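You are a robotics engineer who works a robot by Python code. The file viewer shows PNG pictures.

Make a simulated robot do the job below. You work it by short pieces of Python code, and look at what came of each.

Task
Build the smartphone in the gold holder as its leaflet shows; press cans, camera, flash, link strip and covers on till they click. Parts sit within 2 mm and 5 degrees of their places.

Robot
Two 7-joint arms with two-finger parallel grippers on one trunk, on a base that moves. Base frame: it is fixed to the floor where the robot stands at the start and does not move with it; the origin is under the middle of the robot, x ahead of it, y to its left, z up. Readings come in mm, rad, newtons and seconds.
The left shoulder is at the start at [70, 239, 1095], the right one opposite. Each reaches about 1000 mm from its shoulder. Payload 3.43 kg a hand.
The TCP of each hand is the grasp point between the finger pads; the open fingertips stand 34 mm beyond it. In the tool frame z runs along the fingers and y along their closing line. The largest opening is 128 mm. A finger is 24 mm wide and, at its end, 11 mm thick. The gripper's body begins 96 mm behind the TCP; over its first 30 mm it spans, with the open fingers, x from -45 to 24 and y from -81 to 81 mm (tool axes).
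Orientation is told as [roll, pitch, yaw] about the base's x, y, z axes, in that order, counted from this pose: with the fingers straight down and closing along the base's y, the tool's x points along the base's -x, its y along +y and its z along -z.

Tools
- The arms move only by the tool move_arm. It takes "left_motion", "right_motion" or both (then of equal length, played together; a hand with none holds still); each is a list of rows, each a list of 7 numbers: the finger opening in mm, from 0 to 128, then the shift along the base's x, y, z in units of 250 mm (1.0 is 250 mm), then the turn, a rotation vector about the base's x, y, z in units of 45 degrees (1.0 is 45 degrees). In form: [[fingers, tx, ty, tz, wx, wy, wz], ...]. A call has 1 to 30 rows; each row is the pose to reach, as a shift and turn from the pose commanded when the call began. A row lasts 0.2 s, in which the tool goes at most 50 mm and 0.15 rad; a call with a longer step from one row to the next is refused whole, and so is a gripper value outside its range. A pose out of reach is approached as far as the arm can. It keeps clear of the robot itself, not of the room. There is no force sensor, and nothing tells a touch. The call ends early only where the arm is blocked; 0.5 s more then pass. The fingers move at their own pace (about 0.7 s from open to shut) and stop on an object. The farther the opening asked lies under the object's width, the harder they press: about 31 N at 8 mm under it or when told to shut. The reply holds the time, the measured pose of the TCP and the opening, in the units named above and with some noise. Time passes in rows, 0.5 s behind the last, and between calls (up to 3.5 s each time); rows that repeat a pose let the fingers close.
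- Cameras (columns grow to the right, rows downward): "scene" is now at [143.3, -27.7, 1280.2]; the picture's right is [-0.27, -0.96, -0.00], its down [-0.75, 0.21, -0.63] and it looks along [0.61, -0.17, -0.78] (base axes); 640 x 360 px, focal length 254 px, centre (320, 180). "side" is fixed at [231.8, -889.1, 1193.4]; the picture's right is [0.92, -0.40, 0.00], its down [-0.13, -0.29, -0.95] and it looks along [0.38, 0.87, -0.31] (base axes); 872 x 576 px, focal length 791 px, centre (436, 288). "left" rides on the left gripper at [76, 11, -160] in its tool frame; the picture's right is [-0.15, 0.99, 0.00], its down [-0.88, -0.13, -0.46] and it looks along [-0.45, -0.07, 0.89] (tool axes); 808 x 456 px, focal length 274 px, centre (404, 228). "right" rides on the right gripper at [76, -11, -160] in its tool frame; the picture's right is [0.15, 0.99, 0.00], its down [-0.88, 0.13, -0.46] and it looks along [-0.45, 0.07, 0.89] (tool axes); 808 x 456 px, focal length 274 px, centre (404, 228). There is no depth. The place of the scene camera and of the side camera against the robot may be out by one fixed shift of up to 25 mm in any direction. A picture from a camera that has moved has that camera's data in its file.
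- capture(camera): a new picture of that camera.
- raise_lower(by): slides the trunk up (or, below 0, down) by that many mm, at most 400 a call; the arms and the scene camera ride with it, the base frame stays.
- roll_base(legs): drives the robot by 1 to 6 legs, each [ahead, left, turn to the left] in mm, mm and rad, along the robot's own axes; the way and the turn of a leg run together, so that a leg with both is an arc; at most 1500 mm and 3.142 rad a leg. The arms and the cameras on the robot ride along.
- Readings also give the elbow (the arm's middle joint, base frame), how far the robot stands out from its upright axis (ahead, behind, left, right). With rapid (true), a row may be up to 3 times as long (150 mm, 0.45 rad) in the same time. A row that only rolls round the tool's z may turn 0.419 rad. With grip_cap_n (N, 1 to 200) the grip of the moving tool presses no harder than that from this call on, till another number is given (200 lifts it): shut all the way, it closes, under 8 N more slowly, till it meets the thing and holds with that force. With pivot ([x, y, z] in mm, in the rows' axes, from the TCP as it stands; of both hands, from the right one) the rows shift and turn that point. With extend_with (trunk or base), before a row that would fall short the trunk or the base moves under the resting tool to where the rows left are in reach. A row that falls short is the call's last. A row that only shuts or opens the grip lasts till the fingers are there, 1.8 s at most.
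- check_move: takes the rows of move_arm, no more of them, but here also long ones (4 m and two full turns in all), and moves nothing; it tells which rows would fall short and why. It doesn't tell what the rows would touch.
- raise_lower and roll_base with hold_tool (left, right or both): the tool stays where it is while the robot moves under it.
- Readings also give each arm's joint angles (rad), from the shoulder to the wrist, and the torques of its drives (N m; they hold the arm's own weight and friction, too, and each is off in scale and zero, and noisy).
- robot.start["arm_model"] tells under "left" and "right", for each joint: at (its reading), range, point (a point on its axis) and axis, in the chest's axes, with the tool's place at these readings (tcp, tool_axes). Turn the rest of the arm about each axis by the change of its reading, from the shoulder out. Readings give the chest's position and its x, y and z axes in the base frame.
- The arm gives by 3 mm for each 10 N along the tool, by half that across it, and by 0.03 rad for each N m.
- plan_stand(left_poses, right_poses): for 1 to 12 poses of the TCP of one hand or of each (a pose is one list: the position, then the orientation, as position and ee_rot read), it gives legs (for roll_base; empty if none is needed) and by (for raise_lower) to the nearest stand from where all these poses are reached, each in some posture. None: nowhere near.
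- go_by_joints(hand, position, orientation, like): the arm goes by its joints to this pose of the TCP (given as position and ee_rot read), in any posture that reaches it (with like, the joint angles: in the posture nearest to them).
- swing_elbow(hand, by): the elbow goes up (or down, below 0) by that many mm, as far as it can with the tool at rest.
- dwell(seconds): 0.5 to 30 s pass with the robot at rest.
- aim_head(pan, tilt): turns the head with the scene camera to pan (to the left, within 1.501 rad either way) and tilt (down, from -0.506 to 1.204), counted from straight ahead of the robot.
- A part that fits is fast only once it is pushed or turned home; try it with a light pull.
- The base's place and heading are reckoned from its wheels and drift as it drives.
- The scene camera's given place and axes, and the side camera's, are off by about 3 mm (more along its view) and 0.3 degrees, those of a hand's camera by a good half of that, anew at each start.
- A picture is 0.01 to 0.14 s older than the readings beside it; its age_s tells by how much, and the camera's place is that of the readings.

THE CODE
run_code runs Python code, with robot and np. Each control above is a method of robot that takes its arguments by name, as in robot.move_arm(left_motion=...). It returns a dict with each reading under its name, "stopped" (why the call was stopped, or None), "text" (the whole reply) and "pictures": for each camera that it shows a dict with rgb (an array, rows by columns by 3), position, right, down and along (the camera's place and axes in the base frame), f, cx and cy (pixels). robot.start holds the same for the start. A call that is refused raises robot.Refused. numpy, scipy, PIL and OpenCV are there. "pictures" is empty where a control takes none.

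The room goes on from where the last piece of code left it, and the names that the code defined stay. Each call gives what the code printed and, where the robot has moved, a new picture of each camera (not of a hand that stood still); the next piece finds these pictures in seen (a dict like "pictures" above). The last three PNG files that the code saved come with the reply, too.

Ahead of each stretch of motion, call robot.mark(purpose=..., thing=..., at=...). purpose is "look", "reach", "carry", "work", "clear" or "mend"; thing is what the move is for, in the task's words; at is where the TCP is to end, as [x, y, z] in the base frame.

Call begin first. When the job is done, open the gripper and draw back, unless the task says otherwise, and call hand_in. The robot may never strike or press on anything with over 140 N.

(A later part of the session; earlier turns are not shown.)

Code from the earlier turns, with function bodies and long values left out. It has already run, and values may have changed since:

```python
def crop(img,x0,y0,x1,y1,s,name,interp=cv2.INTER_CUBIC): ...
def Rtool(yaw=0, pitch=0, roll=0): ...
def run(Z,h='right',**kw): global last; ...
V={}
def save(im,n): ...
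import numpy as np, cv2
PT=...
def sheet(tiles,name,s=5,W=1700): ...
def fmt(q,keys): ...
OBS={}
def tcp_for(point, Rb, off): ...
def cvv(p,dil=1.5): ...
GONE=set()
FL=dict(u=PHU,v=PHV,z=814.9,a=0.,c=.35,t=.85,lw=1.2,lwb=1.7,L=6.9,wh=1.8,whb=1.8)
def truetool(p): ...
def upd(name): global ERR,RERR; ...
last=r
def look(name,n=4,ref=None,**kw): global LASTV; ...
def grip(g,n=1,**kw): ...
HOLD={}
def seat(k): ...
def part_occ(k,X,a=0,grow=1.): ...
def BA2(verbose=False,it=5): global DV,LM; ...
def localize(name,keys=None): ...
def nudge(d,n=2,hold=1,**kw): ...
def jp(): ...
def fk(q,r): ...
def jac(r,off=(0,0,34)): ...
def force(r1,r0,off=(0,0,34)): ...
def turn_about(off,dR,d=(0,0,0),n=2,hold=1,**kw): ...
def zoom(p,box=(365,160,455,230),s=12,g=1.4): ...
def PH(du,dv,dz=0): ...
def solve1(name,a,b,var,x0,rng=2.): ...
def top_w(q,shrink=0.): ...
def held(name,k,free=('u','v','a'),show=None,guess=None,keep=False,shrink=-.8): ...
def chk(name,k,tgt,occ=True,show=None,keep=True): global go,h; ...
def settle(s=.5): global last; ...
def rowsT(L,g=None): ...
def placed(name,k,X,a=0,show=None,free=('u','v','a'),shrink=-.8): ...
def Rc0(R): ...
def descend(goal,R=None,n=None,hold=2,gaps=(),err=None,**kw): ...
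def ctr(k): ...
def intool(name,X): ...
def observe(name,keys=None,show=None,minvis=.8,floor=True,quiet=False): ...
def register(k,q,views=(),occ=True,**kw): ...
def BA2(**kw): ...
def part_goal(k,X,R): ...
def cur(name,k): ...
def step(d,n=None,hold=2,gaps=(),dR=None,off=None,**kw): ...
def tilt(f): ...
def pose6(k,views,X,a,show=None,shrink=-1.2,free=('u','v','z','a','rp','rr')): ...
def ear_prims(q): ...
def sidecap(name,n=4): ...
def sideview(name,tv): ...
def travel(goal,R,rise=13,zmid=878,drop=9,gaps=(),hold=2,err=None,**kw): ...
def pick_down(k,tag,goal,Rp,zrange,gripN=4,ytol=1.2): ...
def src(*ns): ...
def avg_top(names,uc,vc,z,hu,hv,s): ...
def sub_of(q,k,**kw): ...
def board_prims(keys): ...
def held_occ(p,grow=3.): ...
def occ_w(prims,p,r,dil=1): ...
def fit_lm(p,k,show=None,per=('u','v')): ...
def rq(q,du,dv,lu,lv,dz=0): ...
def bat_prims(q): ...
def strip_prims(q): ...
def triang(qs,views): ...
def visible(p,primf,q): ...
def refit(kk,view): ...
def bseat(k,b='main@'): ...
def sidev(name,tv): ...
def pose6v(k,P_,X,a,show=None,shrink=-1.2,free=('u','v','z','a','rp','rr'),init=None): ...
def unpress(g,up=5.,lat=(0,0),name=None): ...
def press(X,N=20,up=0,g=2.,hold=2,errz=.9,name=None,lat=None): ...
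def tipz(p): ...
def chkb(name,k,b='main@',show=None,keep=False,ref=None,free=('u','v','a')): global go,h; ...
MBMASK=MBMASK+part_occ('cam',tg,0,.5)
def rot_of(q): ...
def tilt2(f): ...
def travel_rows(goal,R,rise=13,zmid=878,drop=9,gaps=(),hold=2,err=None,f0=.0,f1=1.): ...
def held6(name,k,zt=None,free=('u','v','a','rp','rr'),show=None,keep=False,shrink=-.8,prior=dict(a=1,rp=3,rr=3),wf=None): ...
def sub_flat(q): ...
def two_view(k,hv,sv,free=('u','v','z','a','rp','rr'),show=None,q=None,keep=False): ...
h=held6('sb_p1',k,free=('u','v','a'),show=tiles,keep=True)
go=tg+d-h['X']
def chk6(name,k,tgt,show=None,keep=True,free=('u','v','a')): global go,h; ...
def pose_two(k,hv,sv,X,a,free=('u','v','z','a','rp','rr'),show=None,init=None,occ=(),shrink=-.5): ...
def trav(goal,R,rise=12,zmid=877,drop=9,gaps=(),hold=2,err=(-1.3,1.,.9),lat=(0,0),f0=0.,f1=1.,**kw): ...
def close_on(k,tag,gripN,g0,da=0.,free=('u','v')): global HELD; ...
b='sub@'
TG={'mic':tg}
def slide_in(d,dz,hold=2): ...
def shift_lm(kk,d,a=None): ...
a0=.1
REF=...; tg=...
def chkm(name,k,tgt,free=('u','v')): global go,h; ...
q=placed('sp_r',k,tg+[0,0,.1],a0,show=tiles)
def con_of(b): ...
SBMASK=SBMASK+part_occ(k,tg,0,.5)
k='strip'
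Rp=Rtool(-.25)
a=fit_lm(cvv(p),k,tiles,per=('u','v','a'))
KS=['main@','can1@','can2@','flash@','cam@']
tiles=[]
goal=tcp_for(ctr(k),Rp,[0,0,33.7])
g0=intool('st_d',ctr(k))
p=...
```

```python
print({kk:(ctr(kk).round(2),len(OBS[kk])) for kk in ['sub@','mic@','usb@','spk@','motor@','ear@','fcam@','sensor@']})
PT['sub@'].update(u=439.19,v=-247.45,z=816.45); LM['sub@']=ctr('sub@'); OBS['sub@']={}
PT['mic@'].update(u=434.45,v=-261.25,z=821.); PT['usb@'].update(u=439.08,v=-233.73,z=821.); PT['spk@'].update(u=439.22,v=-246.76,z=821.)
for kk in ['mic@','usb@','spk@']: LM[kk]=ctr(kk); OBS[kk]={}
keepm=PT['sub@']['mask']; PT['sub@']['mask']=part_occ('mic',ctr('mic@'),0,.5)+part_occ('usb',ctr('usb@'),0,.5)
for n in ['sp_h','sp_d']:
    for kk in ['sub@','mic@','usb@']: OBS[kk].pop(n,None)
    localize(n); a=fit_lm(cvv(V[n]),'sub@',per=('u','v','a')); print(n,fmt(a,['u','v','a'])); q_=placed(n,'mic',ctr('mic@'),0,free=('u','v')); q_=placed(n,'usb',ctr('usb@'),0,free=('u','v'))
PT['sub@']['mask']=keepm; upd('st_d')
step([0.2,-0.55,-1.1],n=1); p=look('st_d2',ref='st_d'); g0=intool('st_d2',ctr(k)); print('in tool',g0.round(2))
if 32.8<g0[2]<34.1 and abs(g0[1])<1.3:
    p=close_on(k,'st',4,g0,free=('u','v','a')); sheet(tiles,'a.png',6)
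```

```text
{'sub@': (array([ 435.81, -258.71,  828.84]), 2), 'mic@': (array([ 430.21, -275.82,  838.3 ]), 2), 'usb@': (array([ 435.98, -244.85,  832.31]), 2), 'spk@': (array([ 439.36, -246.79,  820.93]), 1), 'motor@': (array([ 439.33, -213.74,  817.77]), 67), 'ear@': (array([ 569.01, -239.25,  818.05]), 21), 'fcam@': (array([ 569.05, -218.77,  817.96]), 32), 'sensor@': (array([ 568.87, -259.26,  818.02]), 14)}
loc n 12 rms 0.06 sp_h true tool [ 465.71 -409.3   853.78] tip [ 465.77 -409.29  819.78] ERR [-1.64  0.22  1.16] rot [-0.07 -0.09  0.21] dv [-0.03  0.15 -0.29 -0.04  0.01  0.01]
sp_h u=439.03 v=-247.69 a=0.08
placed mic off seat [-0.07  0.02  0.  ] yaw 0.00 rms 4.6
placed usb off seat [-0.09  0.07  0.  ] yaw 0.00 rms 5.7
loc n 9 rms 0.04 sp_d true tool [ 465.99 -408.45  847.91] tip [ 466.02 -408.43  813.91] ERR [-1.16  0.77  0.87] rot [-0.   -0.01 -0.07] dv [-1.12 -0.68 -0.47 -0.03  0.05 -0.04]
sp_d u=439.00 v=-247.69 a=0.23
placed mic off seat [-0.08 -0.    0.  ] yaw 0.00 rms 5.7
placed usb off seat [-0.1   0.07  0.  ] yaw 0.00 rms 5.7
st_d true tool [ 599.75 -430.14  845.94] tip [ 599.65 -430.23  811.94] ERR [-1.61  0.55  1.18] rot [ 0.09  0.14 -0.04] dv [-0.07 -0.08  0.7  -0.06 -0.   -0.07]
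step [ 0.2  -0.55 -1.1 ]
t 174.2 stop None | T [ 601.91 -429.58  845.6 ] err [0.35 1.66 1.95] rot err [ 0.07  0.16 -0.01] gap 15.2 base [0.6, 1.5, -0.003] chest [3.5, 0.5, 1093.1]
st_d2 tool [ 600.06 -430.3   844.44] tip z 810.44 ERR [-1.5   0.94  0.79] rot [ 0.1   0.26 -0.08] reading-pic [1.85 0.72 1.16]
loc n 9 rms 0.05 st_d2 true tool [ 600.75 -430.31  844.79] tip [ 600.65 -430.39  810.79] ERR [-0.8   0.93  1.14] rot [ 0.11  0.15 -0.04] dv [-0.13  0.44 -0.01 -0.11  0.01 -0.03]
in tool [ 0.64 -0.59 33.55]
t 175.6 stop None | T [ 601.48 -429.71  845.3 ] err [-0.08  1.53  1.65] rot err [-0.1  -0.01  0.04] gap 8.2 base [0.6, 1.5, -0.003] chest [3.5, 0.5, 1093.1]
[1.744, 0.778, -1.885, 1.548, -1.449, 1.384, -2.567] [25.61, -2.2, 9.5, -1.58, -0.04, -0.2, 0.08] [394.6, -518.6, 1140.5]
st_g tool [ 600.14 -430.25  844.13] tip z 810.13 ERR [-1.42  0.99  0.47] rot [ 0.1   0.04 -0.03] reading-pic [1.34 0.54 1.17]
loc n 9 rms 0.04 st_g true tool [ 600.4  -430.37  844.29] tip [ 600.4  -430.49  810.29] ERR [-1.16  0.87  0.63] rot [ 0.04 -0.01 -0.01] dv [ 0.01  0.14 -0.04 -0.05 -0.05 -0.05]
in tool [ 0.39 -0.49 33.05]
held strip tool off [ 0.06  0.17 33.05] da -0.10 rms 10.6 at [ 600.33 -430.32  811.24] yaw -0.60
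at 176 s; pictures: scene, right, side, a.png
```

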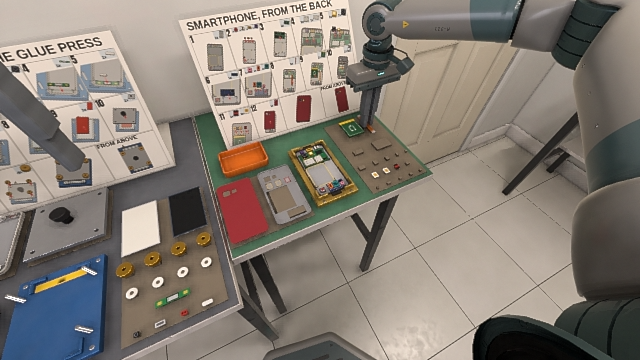

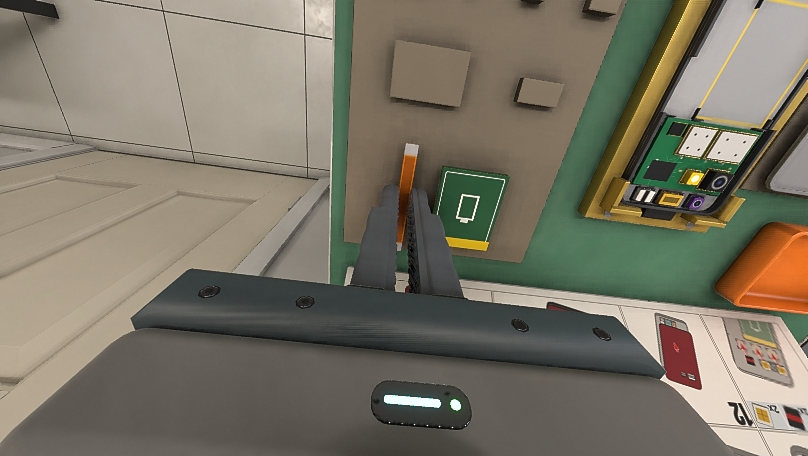

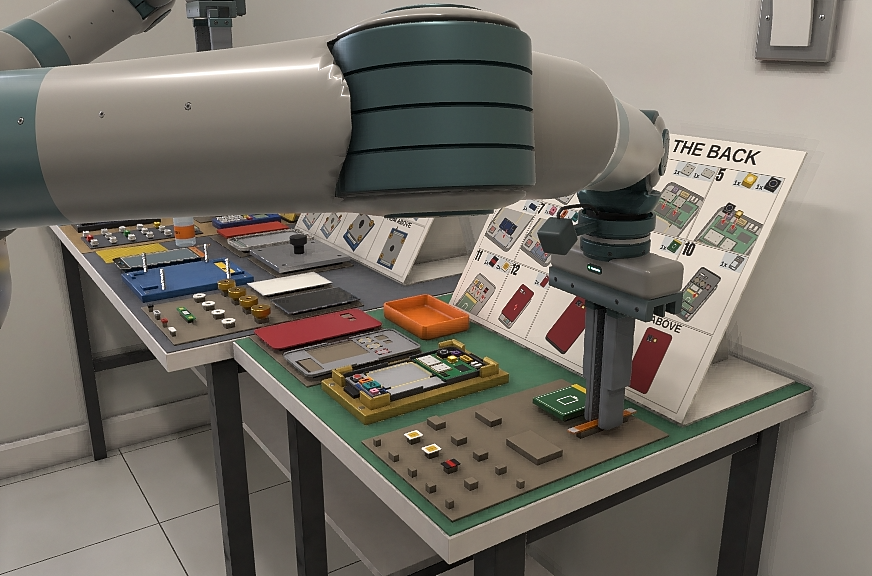

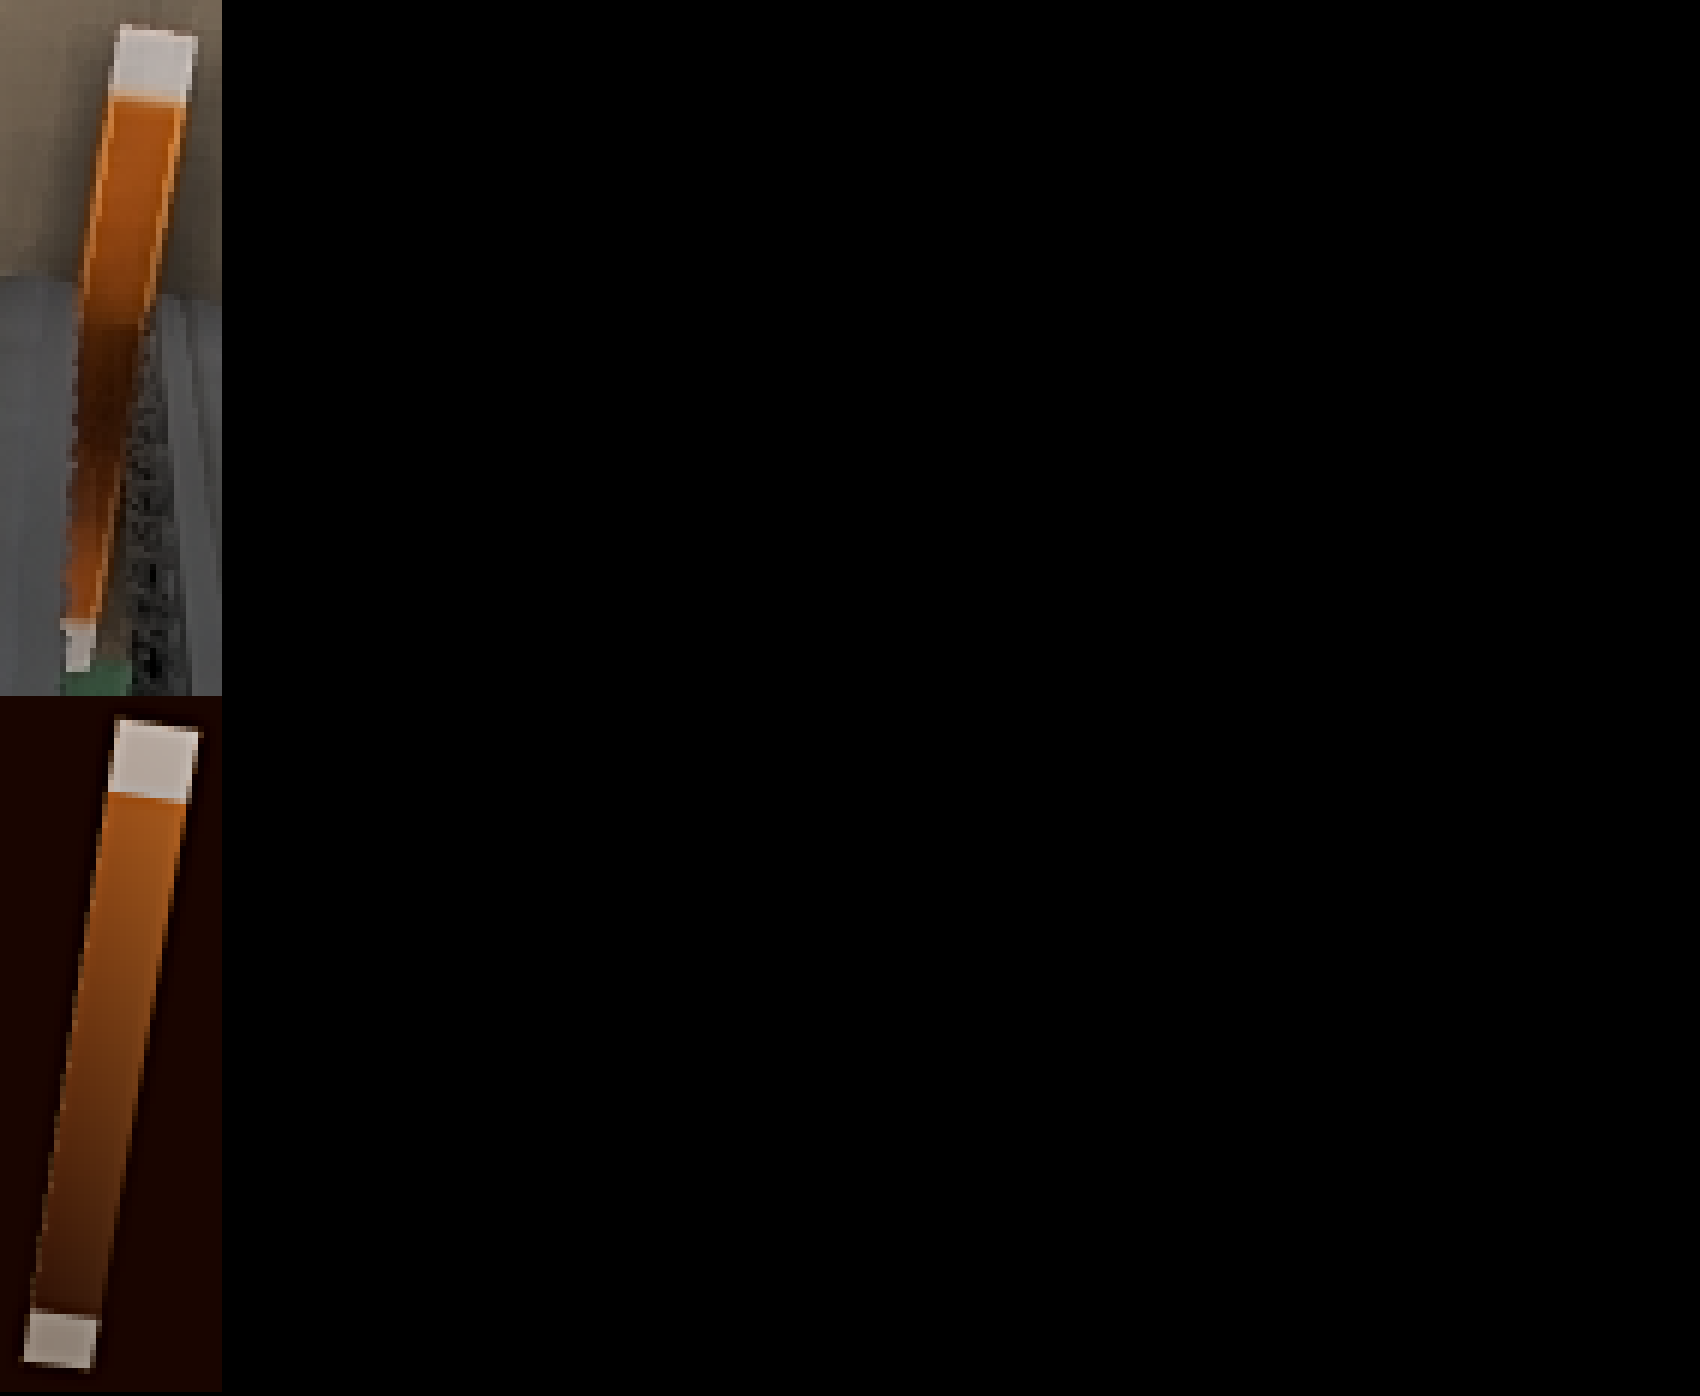

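```python
shift_lm('sub@',(-.14,-.05),.1); shift_lm('mic@',(-.08,0)); shift_lm('usb@',(-.1,.07)); shift_lm('spk@',(.1,0))
cm,cs=con_of('main@'),con_of('sub@'); tg=(cm+cs)/2+[0,0,1.6]; a0=np.degrees(np.arctan2(*(cm-cs)[1::-1])); TG[k]=tg; print(cm.round(2),cs.round(2),tg.round(2),a0,PT['main@']['a'])
Rp=Rtool(a0-HOLD[k]['da']); goal=part_goal(k,tg,Rp)
robot.mark(purpose='carry',thing='link strip',at=(goal+[0,0,2.5]).tolist())
trav(goal+[0,0,7.5],Rp,rise=14,zmid=882,drop=11,err=(-1.6,1.1,1.1)); tiles=[]
def chks(name,show=None,keep=True,ref=None):
    global go,h
    p=look(name,ref=ref); h=held(name,k,keep=keep,show=show); go=tg-h['X']; da=a0-h['a']; e=np.radians(da)*39.3
    print('to go',go.round(2),'dyaw %.2f'%da,'ends v: far %.2f near %.2f'%(go[1]+e,go[1]-e),'tip %.2f'%tipz(p),'F',force(last,REF)[0].round(1)); return p
REF=last; p=chks('st_p1',tiles,keep=False,ref='sb_r'); jp(); sidecap('side27')
for bb in ['main@','sub@']:
    a=fit_lm(cvv(p),bb,tiles); print(bb,round(a['u']-PT[bb]['u'],2),round(a['v']-PT[bb]['v'],2))
q6=pose6v(k,[cvv(V['st_p1'],dil=0),sidev('side27','st_p1')],h['X'],h['a'],shrink=-.8)
sheet(tiles+[zoom(p,(360,120,470,270),1,1.3)],'a.png',6)
```

```text
[ 523.41 -261.57  816.51] [ 444.1  -261.46  816.45] [ 483.75 -261.51  818.08] -0.07931598083550802 -0.25
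rows 12
t 178.1 stop None | T [ 484.22 -262.87  858.6 ] err [-1.2  -0.09  1.07] rot err [-0.14  0.   -0.18] gap 8.2 base [0.6, 1.5, -0.003] chest [5.8, 1.3, 1093.1]
st_p1 tool [ 483.84 -261.56  858.97] tip z 824.97 ERR [-1.58  1.22  1.44] rot [ 0.01 -0.01 -0.15] reading-pic [ 0.38 -1.31 -0.37]
loc n 12 rms 0.07 st_p1 true tool [ 484.07 -261.92  858.72] tip [ 484.07 -261.87  824.72] ERR [-1.34  0.86  1.19] rot [ 0.    0.01 -0.13] dv [-0.4   0.13  0.31  0.02  0.   -0.02]
held strip tool off [ 0.06  0.17 33.05] da -0.10 rms 9.8 at [ 484.   -261.71  825.67] yaw -0.21
to go [-0.25  0.2  -7.59] dyaw 0.13 ends v: far 0.29 near 0.11 tip 11.27 F [0. 0. 0.]
[1.813, 0.691, -1.881, 2.073, -1.482, 1.346, -1.969] [22.06, -1.32, 8.33, -1.78, 0.13, -0.27, 0.02] [411.2, -486.7, 1167.1]
main@ -0.08 0.58
sub@ 0.12 -0.08
strip off [-0.02  0.02  0.38] yaw 0.0 pitch 0.4 roll -5.9 rms 8.15
at 178 s; pictures: scene, right, side
```

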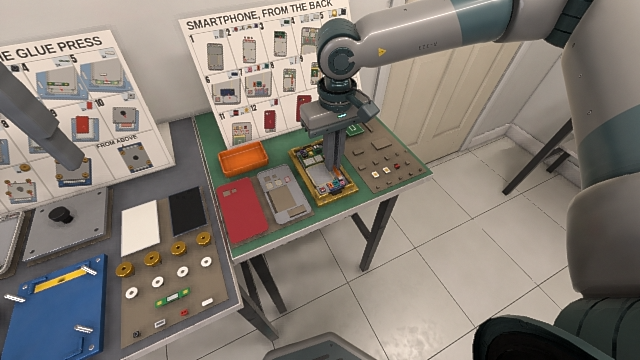

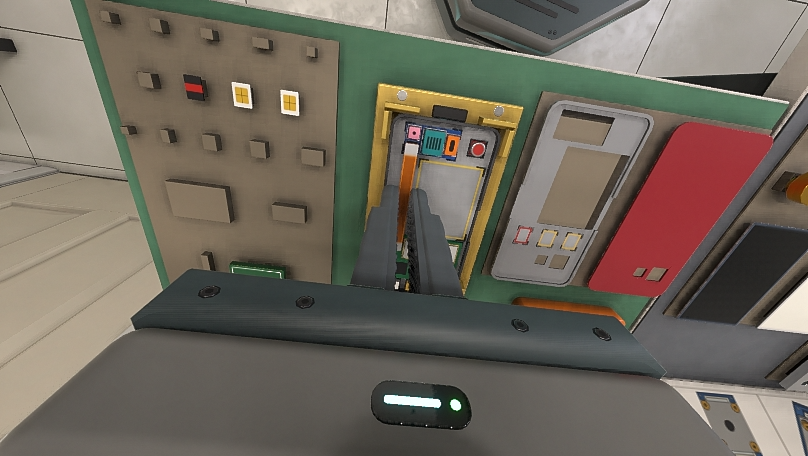

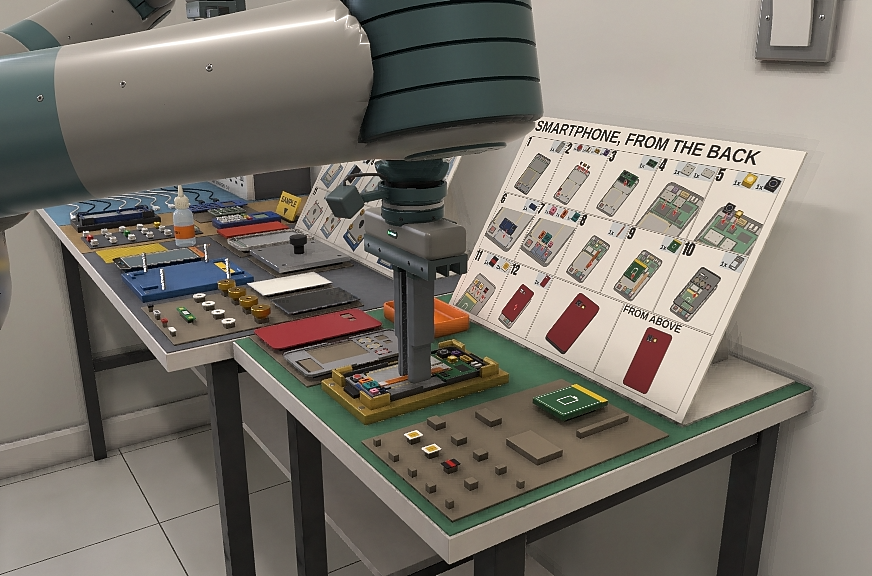

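```python
step([-0.15,0.15,-4.5],n=2); p=chks('st_p2'); save(zoom(p,(385,120,440,170),16,1.3),'a.png')
```

```text
step [-0.15  0.15 -4.5 ]
t 179.0 stop None | T [ 482.61 -262.18  853.5 ] err [-2.66  0.45  0.47] rot err [-0.02  0.   -0.18] gap 8.2 base [0.6, 1.5, -0.003] chest [5.8, 1.2, 1093.1]
st_p2 tool [ 482.97 -261.73  853.77] tip z 819.77 ERR [-2.3   0.89  0.75] rot [ 0.09 -0.   -0.02] reading-pic [-0.36 -0.45 -0.27]
loc n 11 rms 0.07 st_p2 true tool [ 483.59 -262.04  854.37] tip [ 483.59 -261.98  820.37] ERR [-1.68  0.58  1.35] rot [ 0.03  0.   -0.12] dv [-0.09  0.83 -0.27  0.02 -0.1   0.07]
held strip tool off [ 0.06  0.19 33.05] da -0.03 rms 9.7 at [ 483.52 -261.82  821.33] yaw -0.20
to go [ 0.23  0.3  -3.25] dyaw 0.12 ends v: far 0.39 near 0.22 tip 6.92 F [ 0.5 -0.2 -0.4]
at 179 s; pictures: scene, right, side, a.png
```

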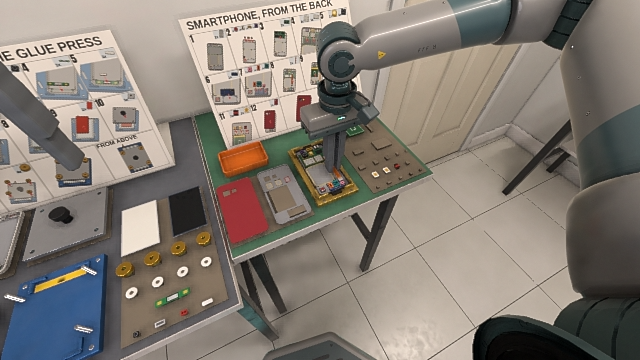

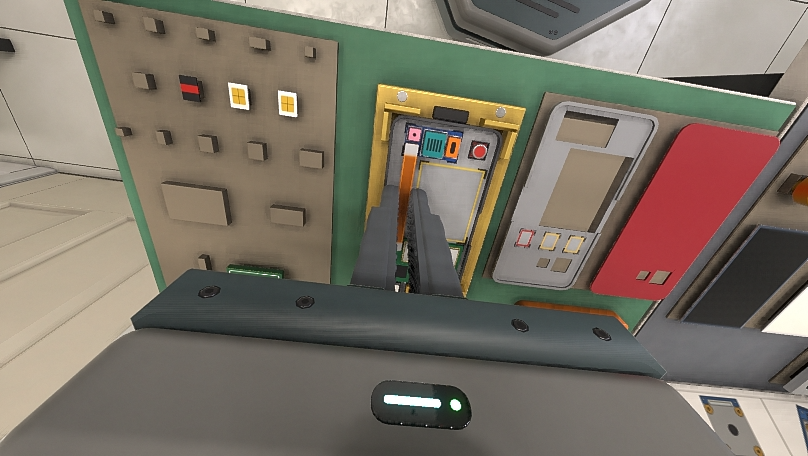

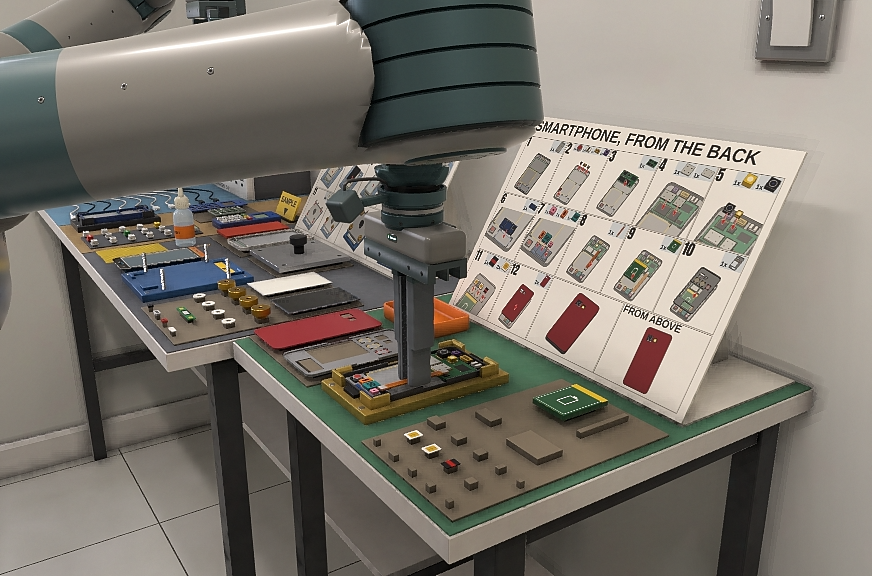

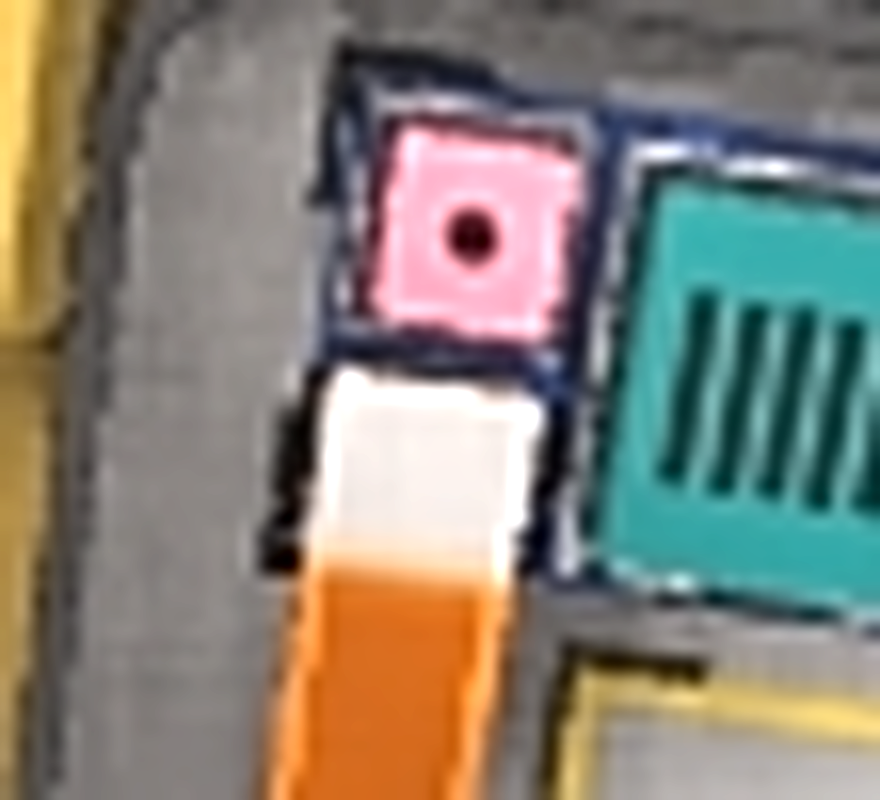

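```python
step([0.12,0.28,-0.55],n=1); p=chks('st_p3'); e=np.radians(a0-h['a'])*39.3
if abs(go[0])<.6 and abs(go[1])+abs(e)<.42:
    robot.mark(purpose='clear',thing='link strip',at=(truetool(p)[0]+[0,0,2.5]).tolist()); run(rowsT([[0,0,0],[0,0,0],[0,0,2.8]],12.5)); HELD=None; p=look('st_r'); sidecap('side28'); tiles=[]
    q6=pose6v(k,[cvv(V['st_r'],dil=0),sidev('side28','st_r')],tg,a0,shrink=-.8,init=dict(z=tg[2]+1),show=tiles,free=('u','v','z','a','rp')); print('tip %.2f'%tipz(p))
    sheet(tiles+[zoom(p,(370,120,450,270),1,1.3)],'a.png',6); crop(V['side28']['rgb'],355,350,465,410,14,'b.png')
```

```text
step [ 0.12  0.28 -0.55]
t 179.7 stop None | T [ 483.   -262.25  852.4 ] err [-2.38  0.1  -0.08] rot err [-0.14  0.   -0.18] gap 8.2 base [0.6, 1.5, -0.003] chest [5.9, 1.2, 1093.1]
st_p3 tool [ 483.43 -261.62  852.53] tip z 818.53 ERR [-1.96  0.73  0.06] rot [ 0.02  0.09 -0.15] reading-pic [-0.43 -0.63 -0.13]
loc n 11 rms 0.05 st_p3 true tool [ 483.66 -261.6   853.54] tip [ 483.63 -261.53  819.54] ERR [-1.73  0.74  1.06] rot [ 0.04  0.05 -0.12] dv [-0.09  0.51 -0.79 -0.05  0.02 -0.02]
held strip tool off [ 0.06  0.17 33.05] da -0.10 rms 9.6 at [ 483.57 -261.37  820.49] yaw -0.20
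to go [ 0.19 -0.14 -2.41] dyaw 0.12 ends v: far -0.06 near -0.22 tip 6.08 F [ 0.1 -0.   0.3]
t 181.3 stop None | T [ 484.82 -261.14  856.6 ] err [-0.57  1.2   1.32] rot err [-0.14  0.11 -0.18] gap 12.2 base [0.6, 1.5, -0.003] chest [5.9, 1.2, 1093.1]
st_r tool [ 483.42 -261.07  855.79] tip z 821.79 ERR [-1.97  1.27  0.52] rot [ 0.02  0.12 -0.1 ] reading-pic [ 1.4  -0.07  0.81]
drop sub@ [-0.13 -0.86]
loc n 11 rms 0.05 st_r true tool [ 484.31 -261.25  855.92] tip [ 484.26 -261.19  821.92] ERR [-1.08  1.09  0.65] rot [ 0.02  0.09 -0.12] dv [-0.27  0.71  0.27 -0.04 -0.01  0.02]
strip off [-0.03  0.08  0.91] yaw -0.0 pitch 0.1 roll 0.0 rms 8.43
tip 8.47
at 181 s; pictures: scene, right, side, a.png, b.png
```

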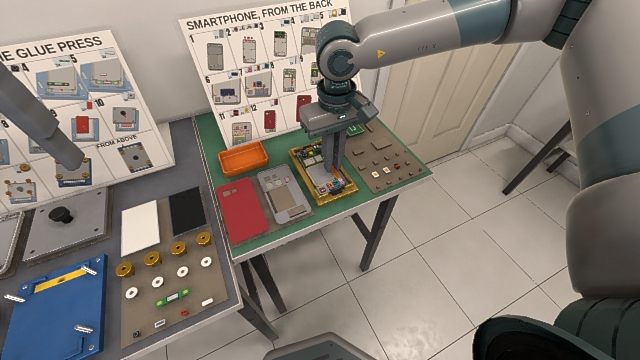

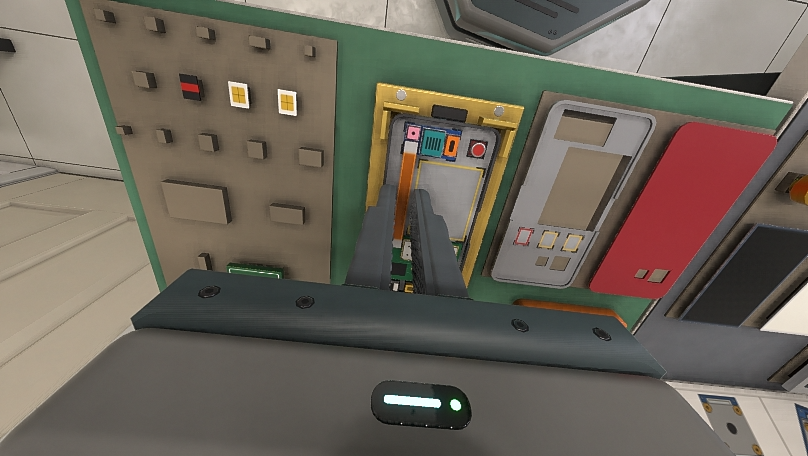

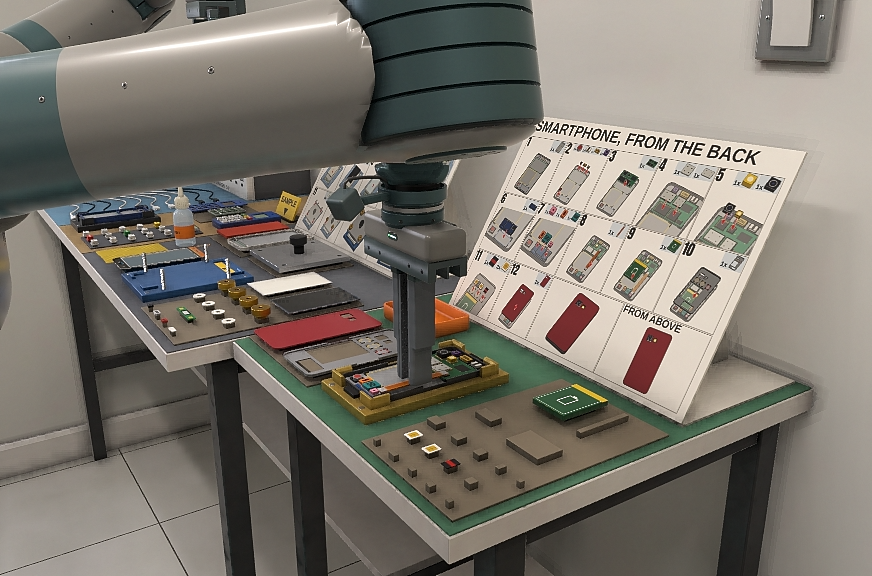

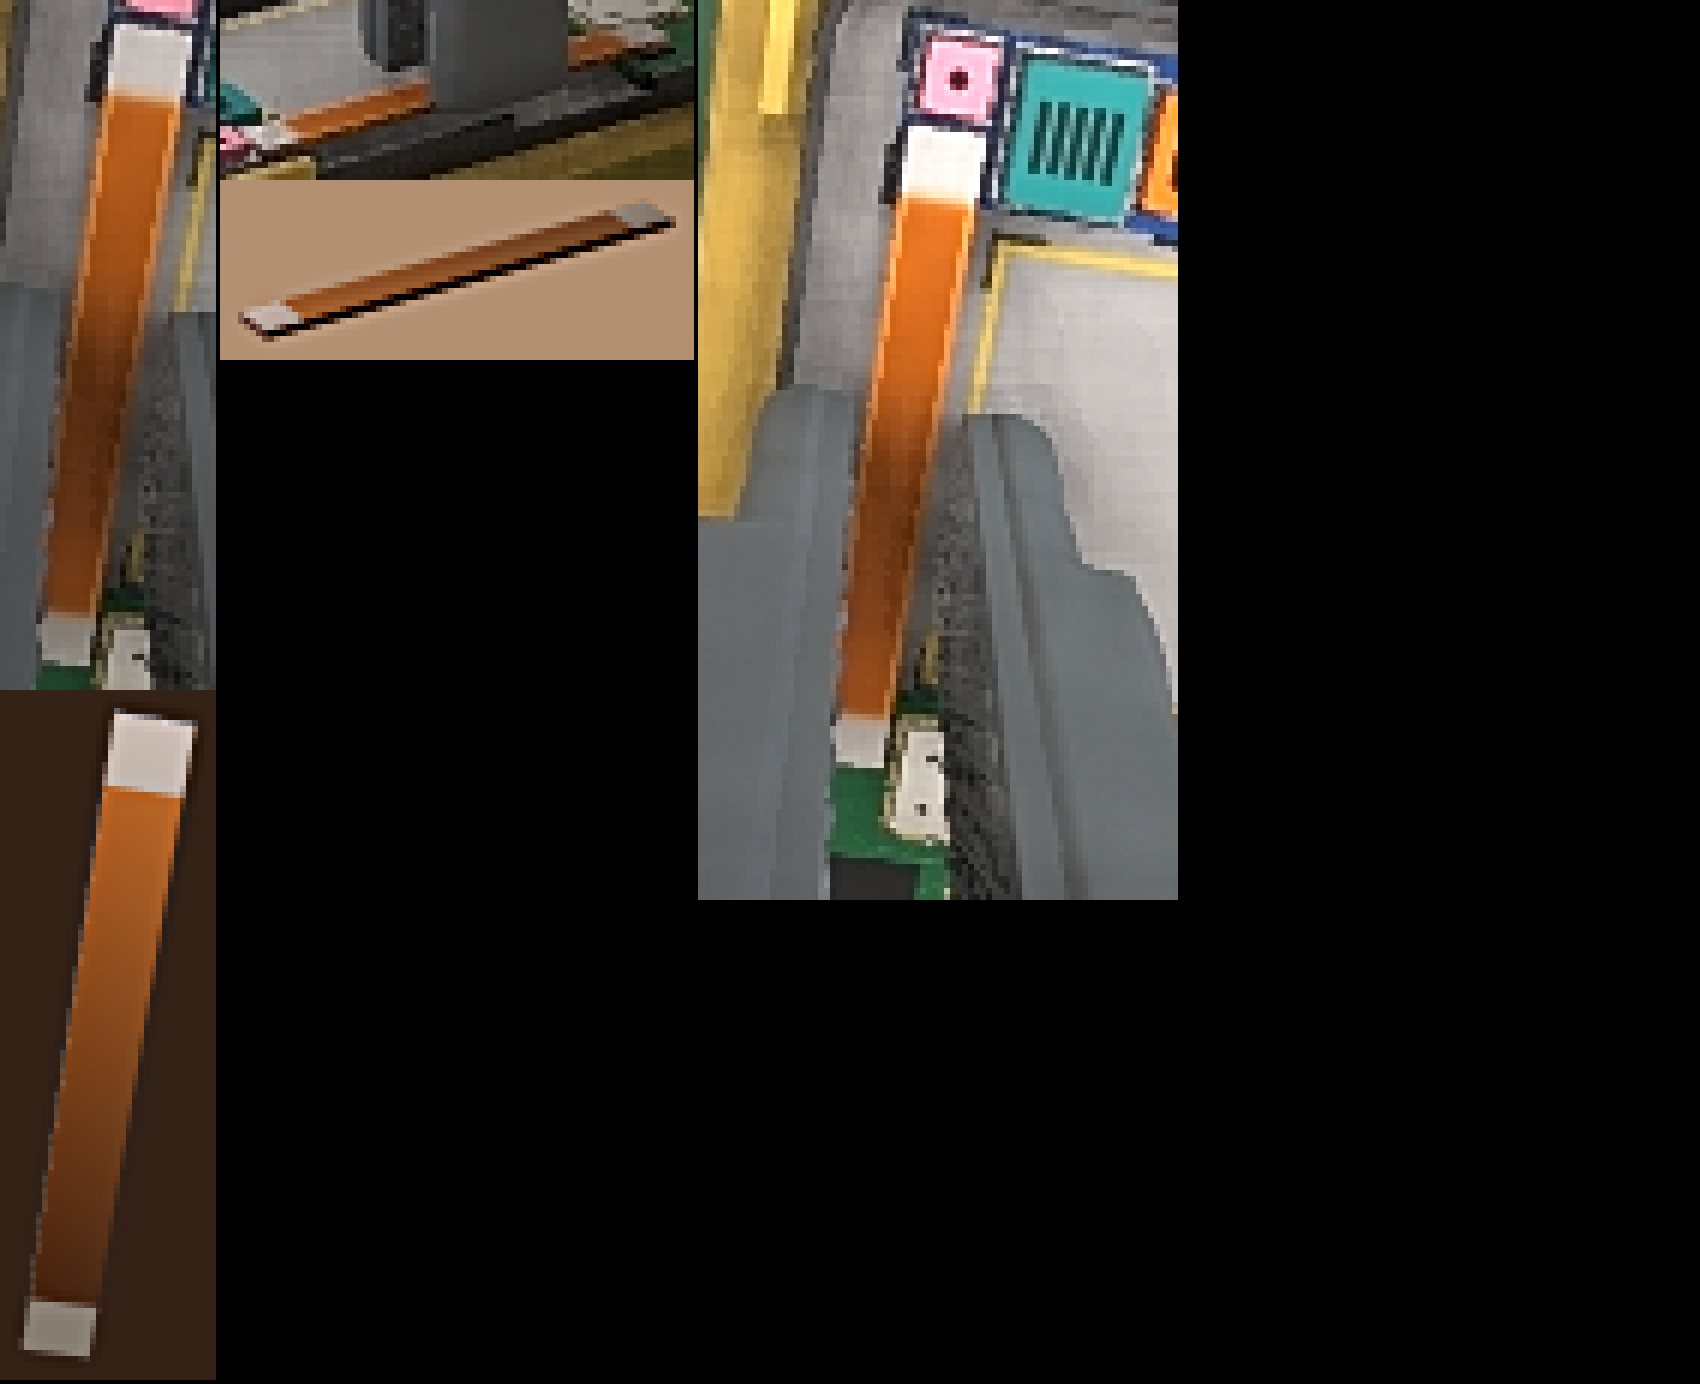

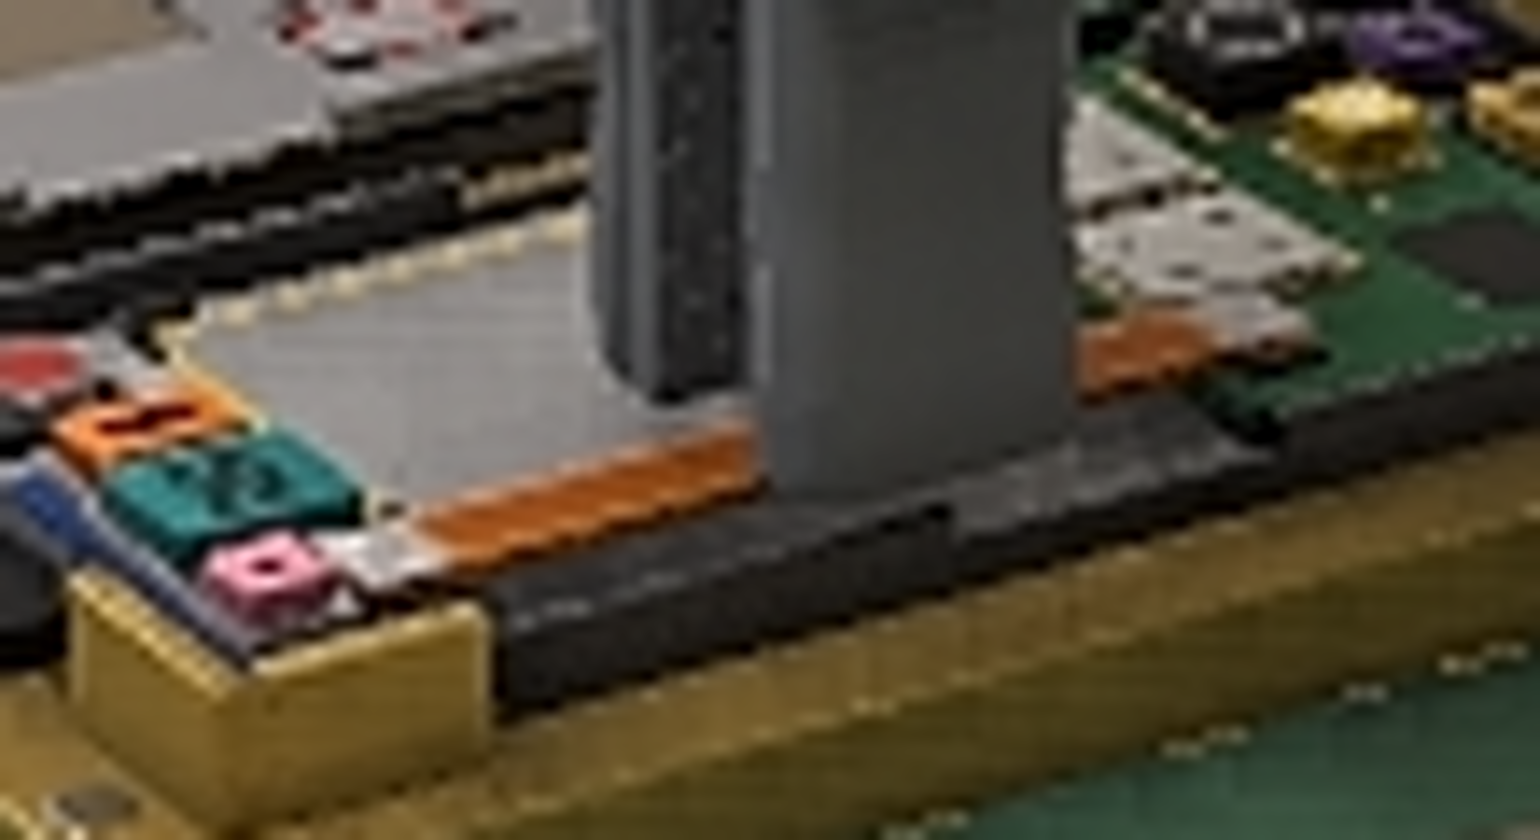

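```python
PT['sub@']['mask']=SBMASK+part_occ(k,tg+[0,0,1],a0,1.5); PT['main@']['mask']=MBMASK+part_occ(k,tg+[0,0,1],a0,1.5); GONE.add('sub@')
press(tg,N=22,hold=1,name='link strip'); print('force',force(last,REF)[0].round(1))
p=look('st_pr'); print('tip34-floor %.2f'%tipz(p),'seated top',tg[2]-FL['z']); sidecap('side29'); tiles=[]
q6=pose6v(k,[cvv(V['st_pr'],dil=0),sidev('side29','st_pr')],tg,a0,shrink=-.8,init=dict(z=tg[2]+.3),show=tiles,free=('u','v','z','a','rp')); sheet(tiles,'a.png',6)
```

```text
press rows 7 dz -9.7
t 182.8 stop None | T [ 484.08 -261.32  852.  ] err [-0.8   1.35  6.42] rot err [-0.14 -0.11 -0.18] gap 0.0 base [0.6, 1.5, -0.003] chest [2.3, 0.4, 1094.0]
force [  0.4   0.2 -13.4]
st_pr tool [ 483.7  -261.47  852.3 ] tip z 818.30 ERR [-1.19  1.2   6.72] rot [ 0.02 -0.03 -0.13] reading-pic [ 0.38  0.15 -0.3 ]
loc n 11 rms 0.04 st_pr true tool [ 483.84 -261.32  852.69] tip [ 483.86 -261.27  818.69] ERR [-1.04  1.35  7.11] rot [ 0.01 -0.04 -0.12] dv [ 0.15  0.33 -0.27  0.   -0.01 -0.02]
tip34-floor 5.24 seated top 4.6267910186190875
strip off [-0.31  0.54  0.11] yaw 0.7 pitch 0.5 roll 0.0 rms 6.02
at 183 s; pictures: scene, right, side, a.png
```

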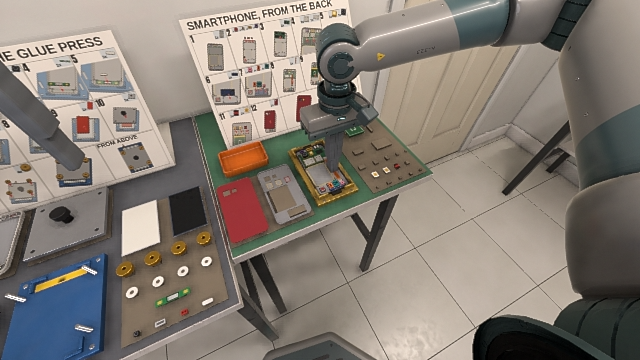

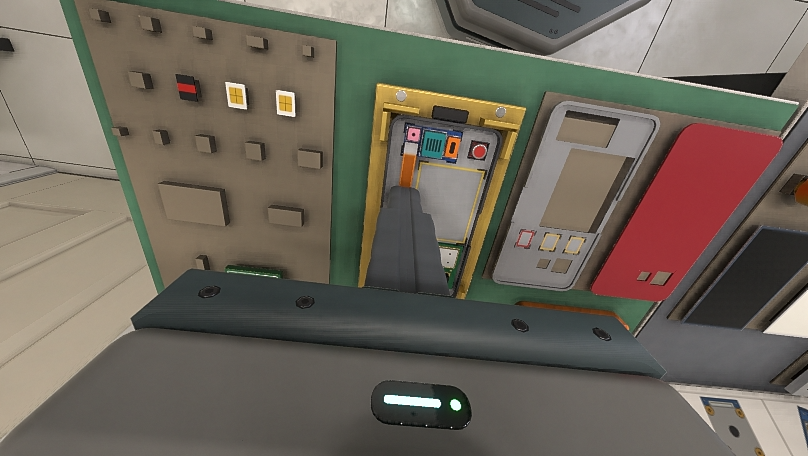

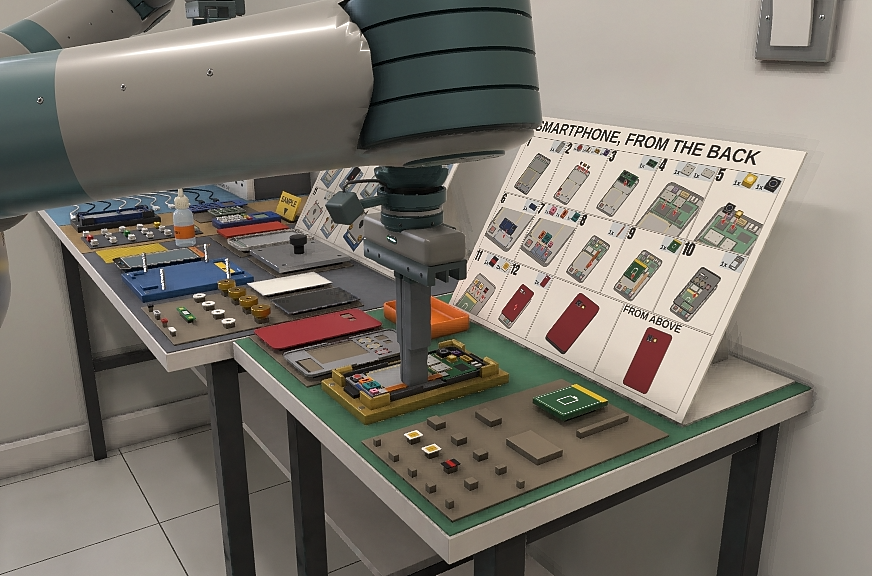

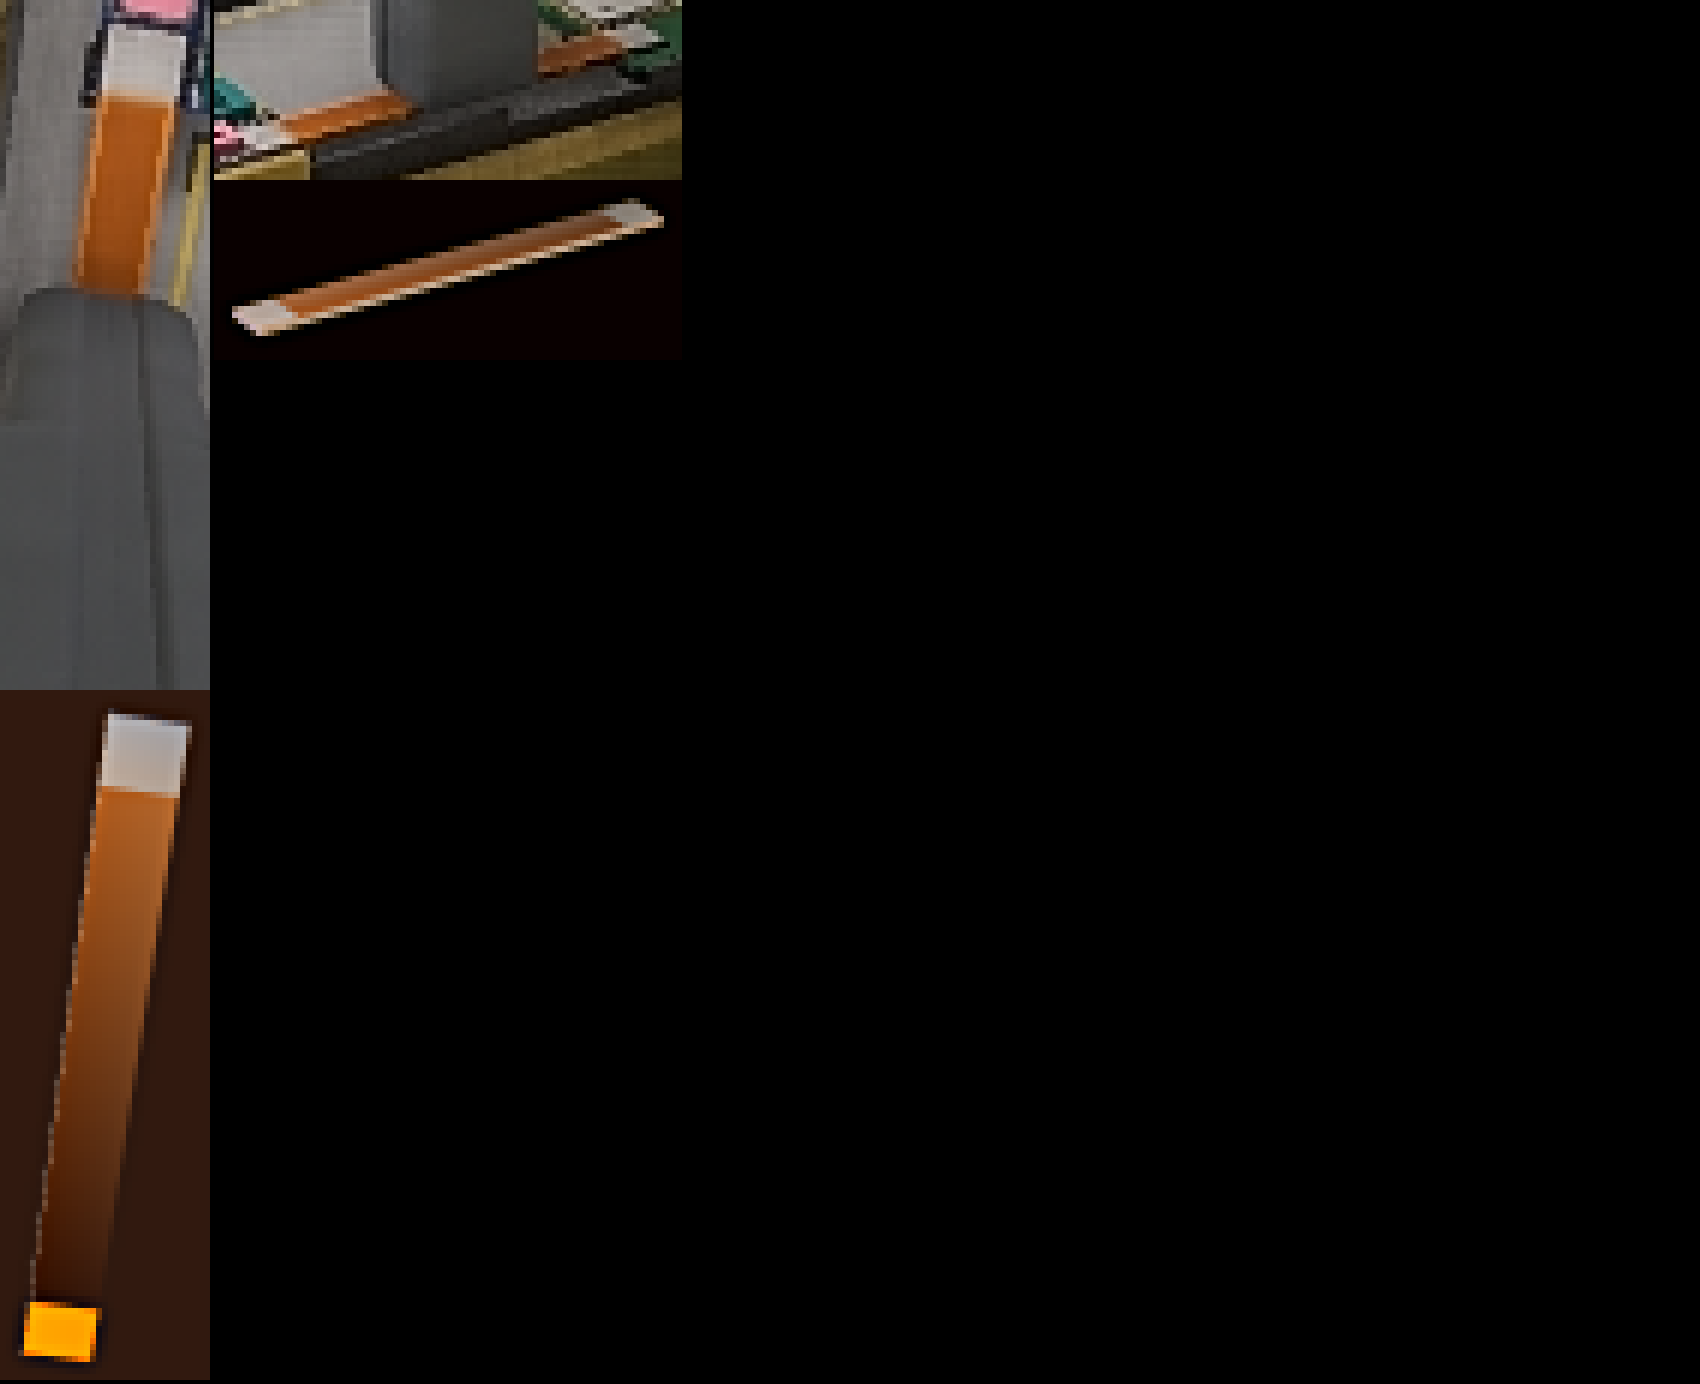

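```python
k='bat'; Rp=Rtool(-.2); goal=tcp_for(ctr(k),Rp,[0,0,33.5])
robot.mark(purpose='reach',thing='battery',at=goal.tolist())
trav(goal+[0,0,5.5],Rp,rise=21,zmid=880,drop=11,gaps=[(5,54.)],err=(-1.3,.2,.6)); p=look('ba_h',ref='st_h'); print('in tool',intool('ba_h',ctr(k)).round(2)); jp(); sidecap('side30')
tiles=[]; q6=pose6v('strip',[cvv(V['ba_h'],dil=0),cvv(V['side30'])],TG['strip'],a0,shrink=-.8,init=dict(z=TG['strip'][2]+.3),show=tiles,free=('u','v','z','a','rp'))
a=fit_lm(cvv(p),k,tiles,per=('u','v','a')); print(fmt(a,['u','v','a'])); sheet(tiles,'a.png',6); crop(V['side30']['rgb'],335,335,500,410,10,'b.png')
```

```text
rows 11
t 185.1 stop None | T [ 599.2 -381.7  853.9] err [-2.21  1.04  0.27] rot err [-0.02 -0.17  0.21] gap 53.5 base [0.6, 1.5, -0.003] chest [3.9, -0.1, 1094.9]
ba_h tool [ 600.27 -380.77  854.26] tip z 820.26 ERR [-1.14  1.97  0.63] rot [ 0.06 -0.15  0.21] reading-pic [-1.07 -0.93 -0.36]
loc n 11 rms 0.21 ba_h true tool [ 600.11 -381.79  854.22] tip [ 600.17 -381.7   820.22] ERR [-1.3   0.95  0.6 ] rot [ 0.07 -0.09  0.22] dv [-1.05 -0.11 -0.1   0.06  0.02 -0.  ]
in tool [ 0.07 -0.86 39.  ]
[1.761, 0.724, -1.88, 1.604, -1.436, 1.381, -2.47] [25.36, -1.49, 8.61, -1.54, -0.12, -0.4, 0.09] [407.9, -501.9, 1149.3]
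strip off [-0.3  -0.02  0.68] yaw 0.2 pitch 0.7 roll 0.0 rms 7.50
u=600.33 v=-382.40 a=0.00
at 185 s; pictures: scene, right, side, a.png, b.png
```

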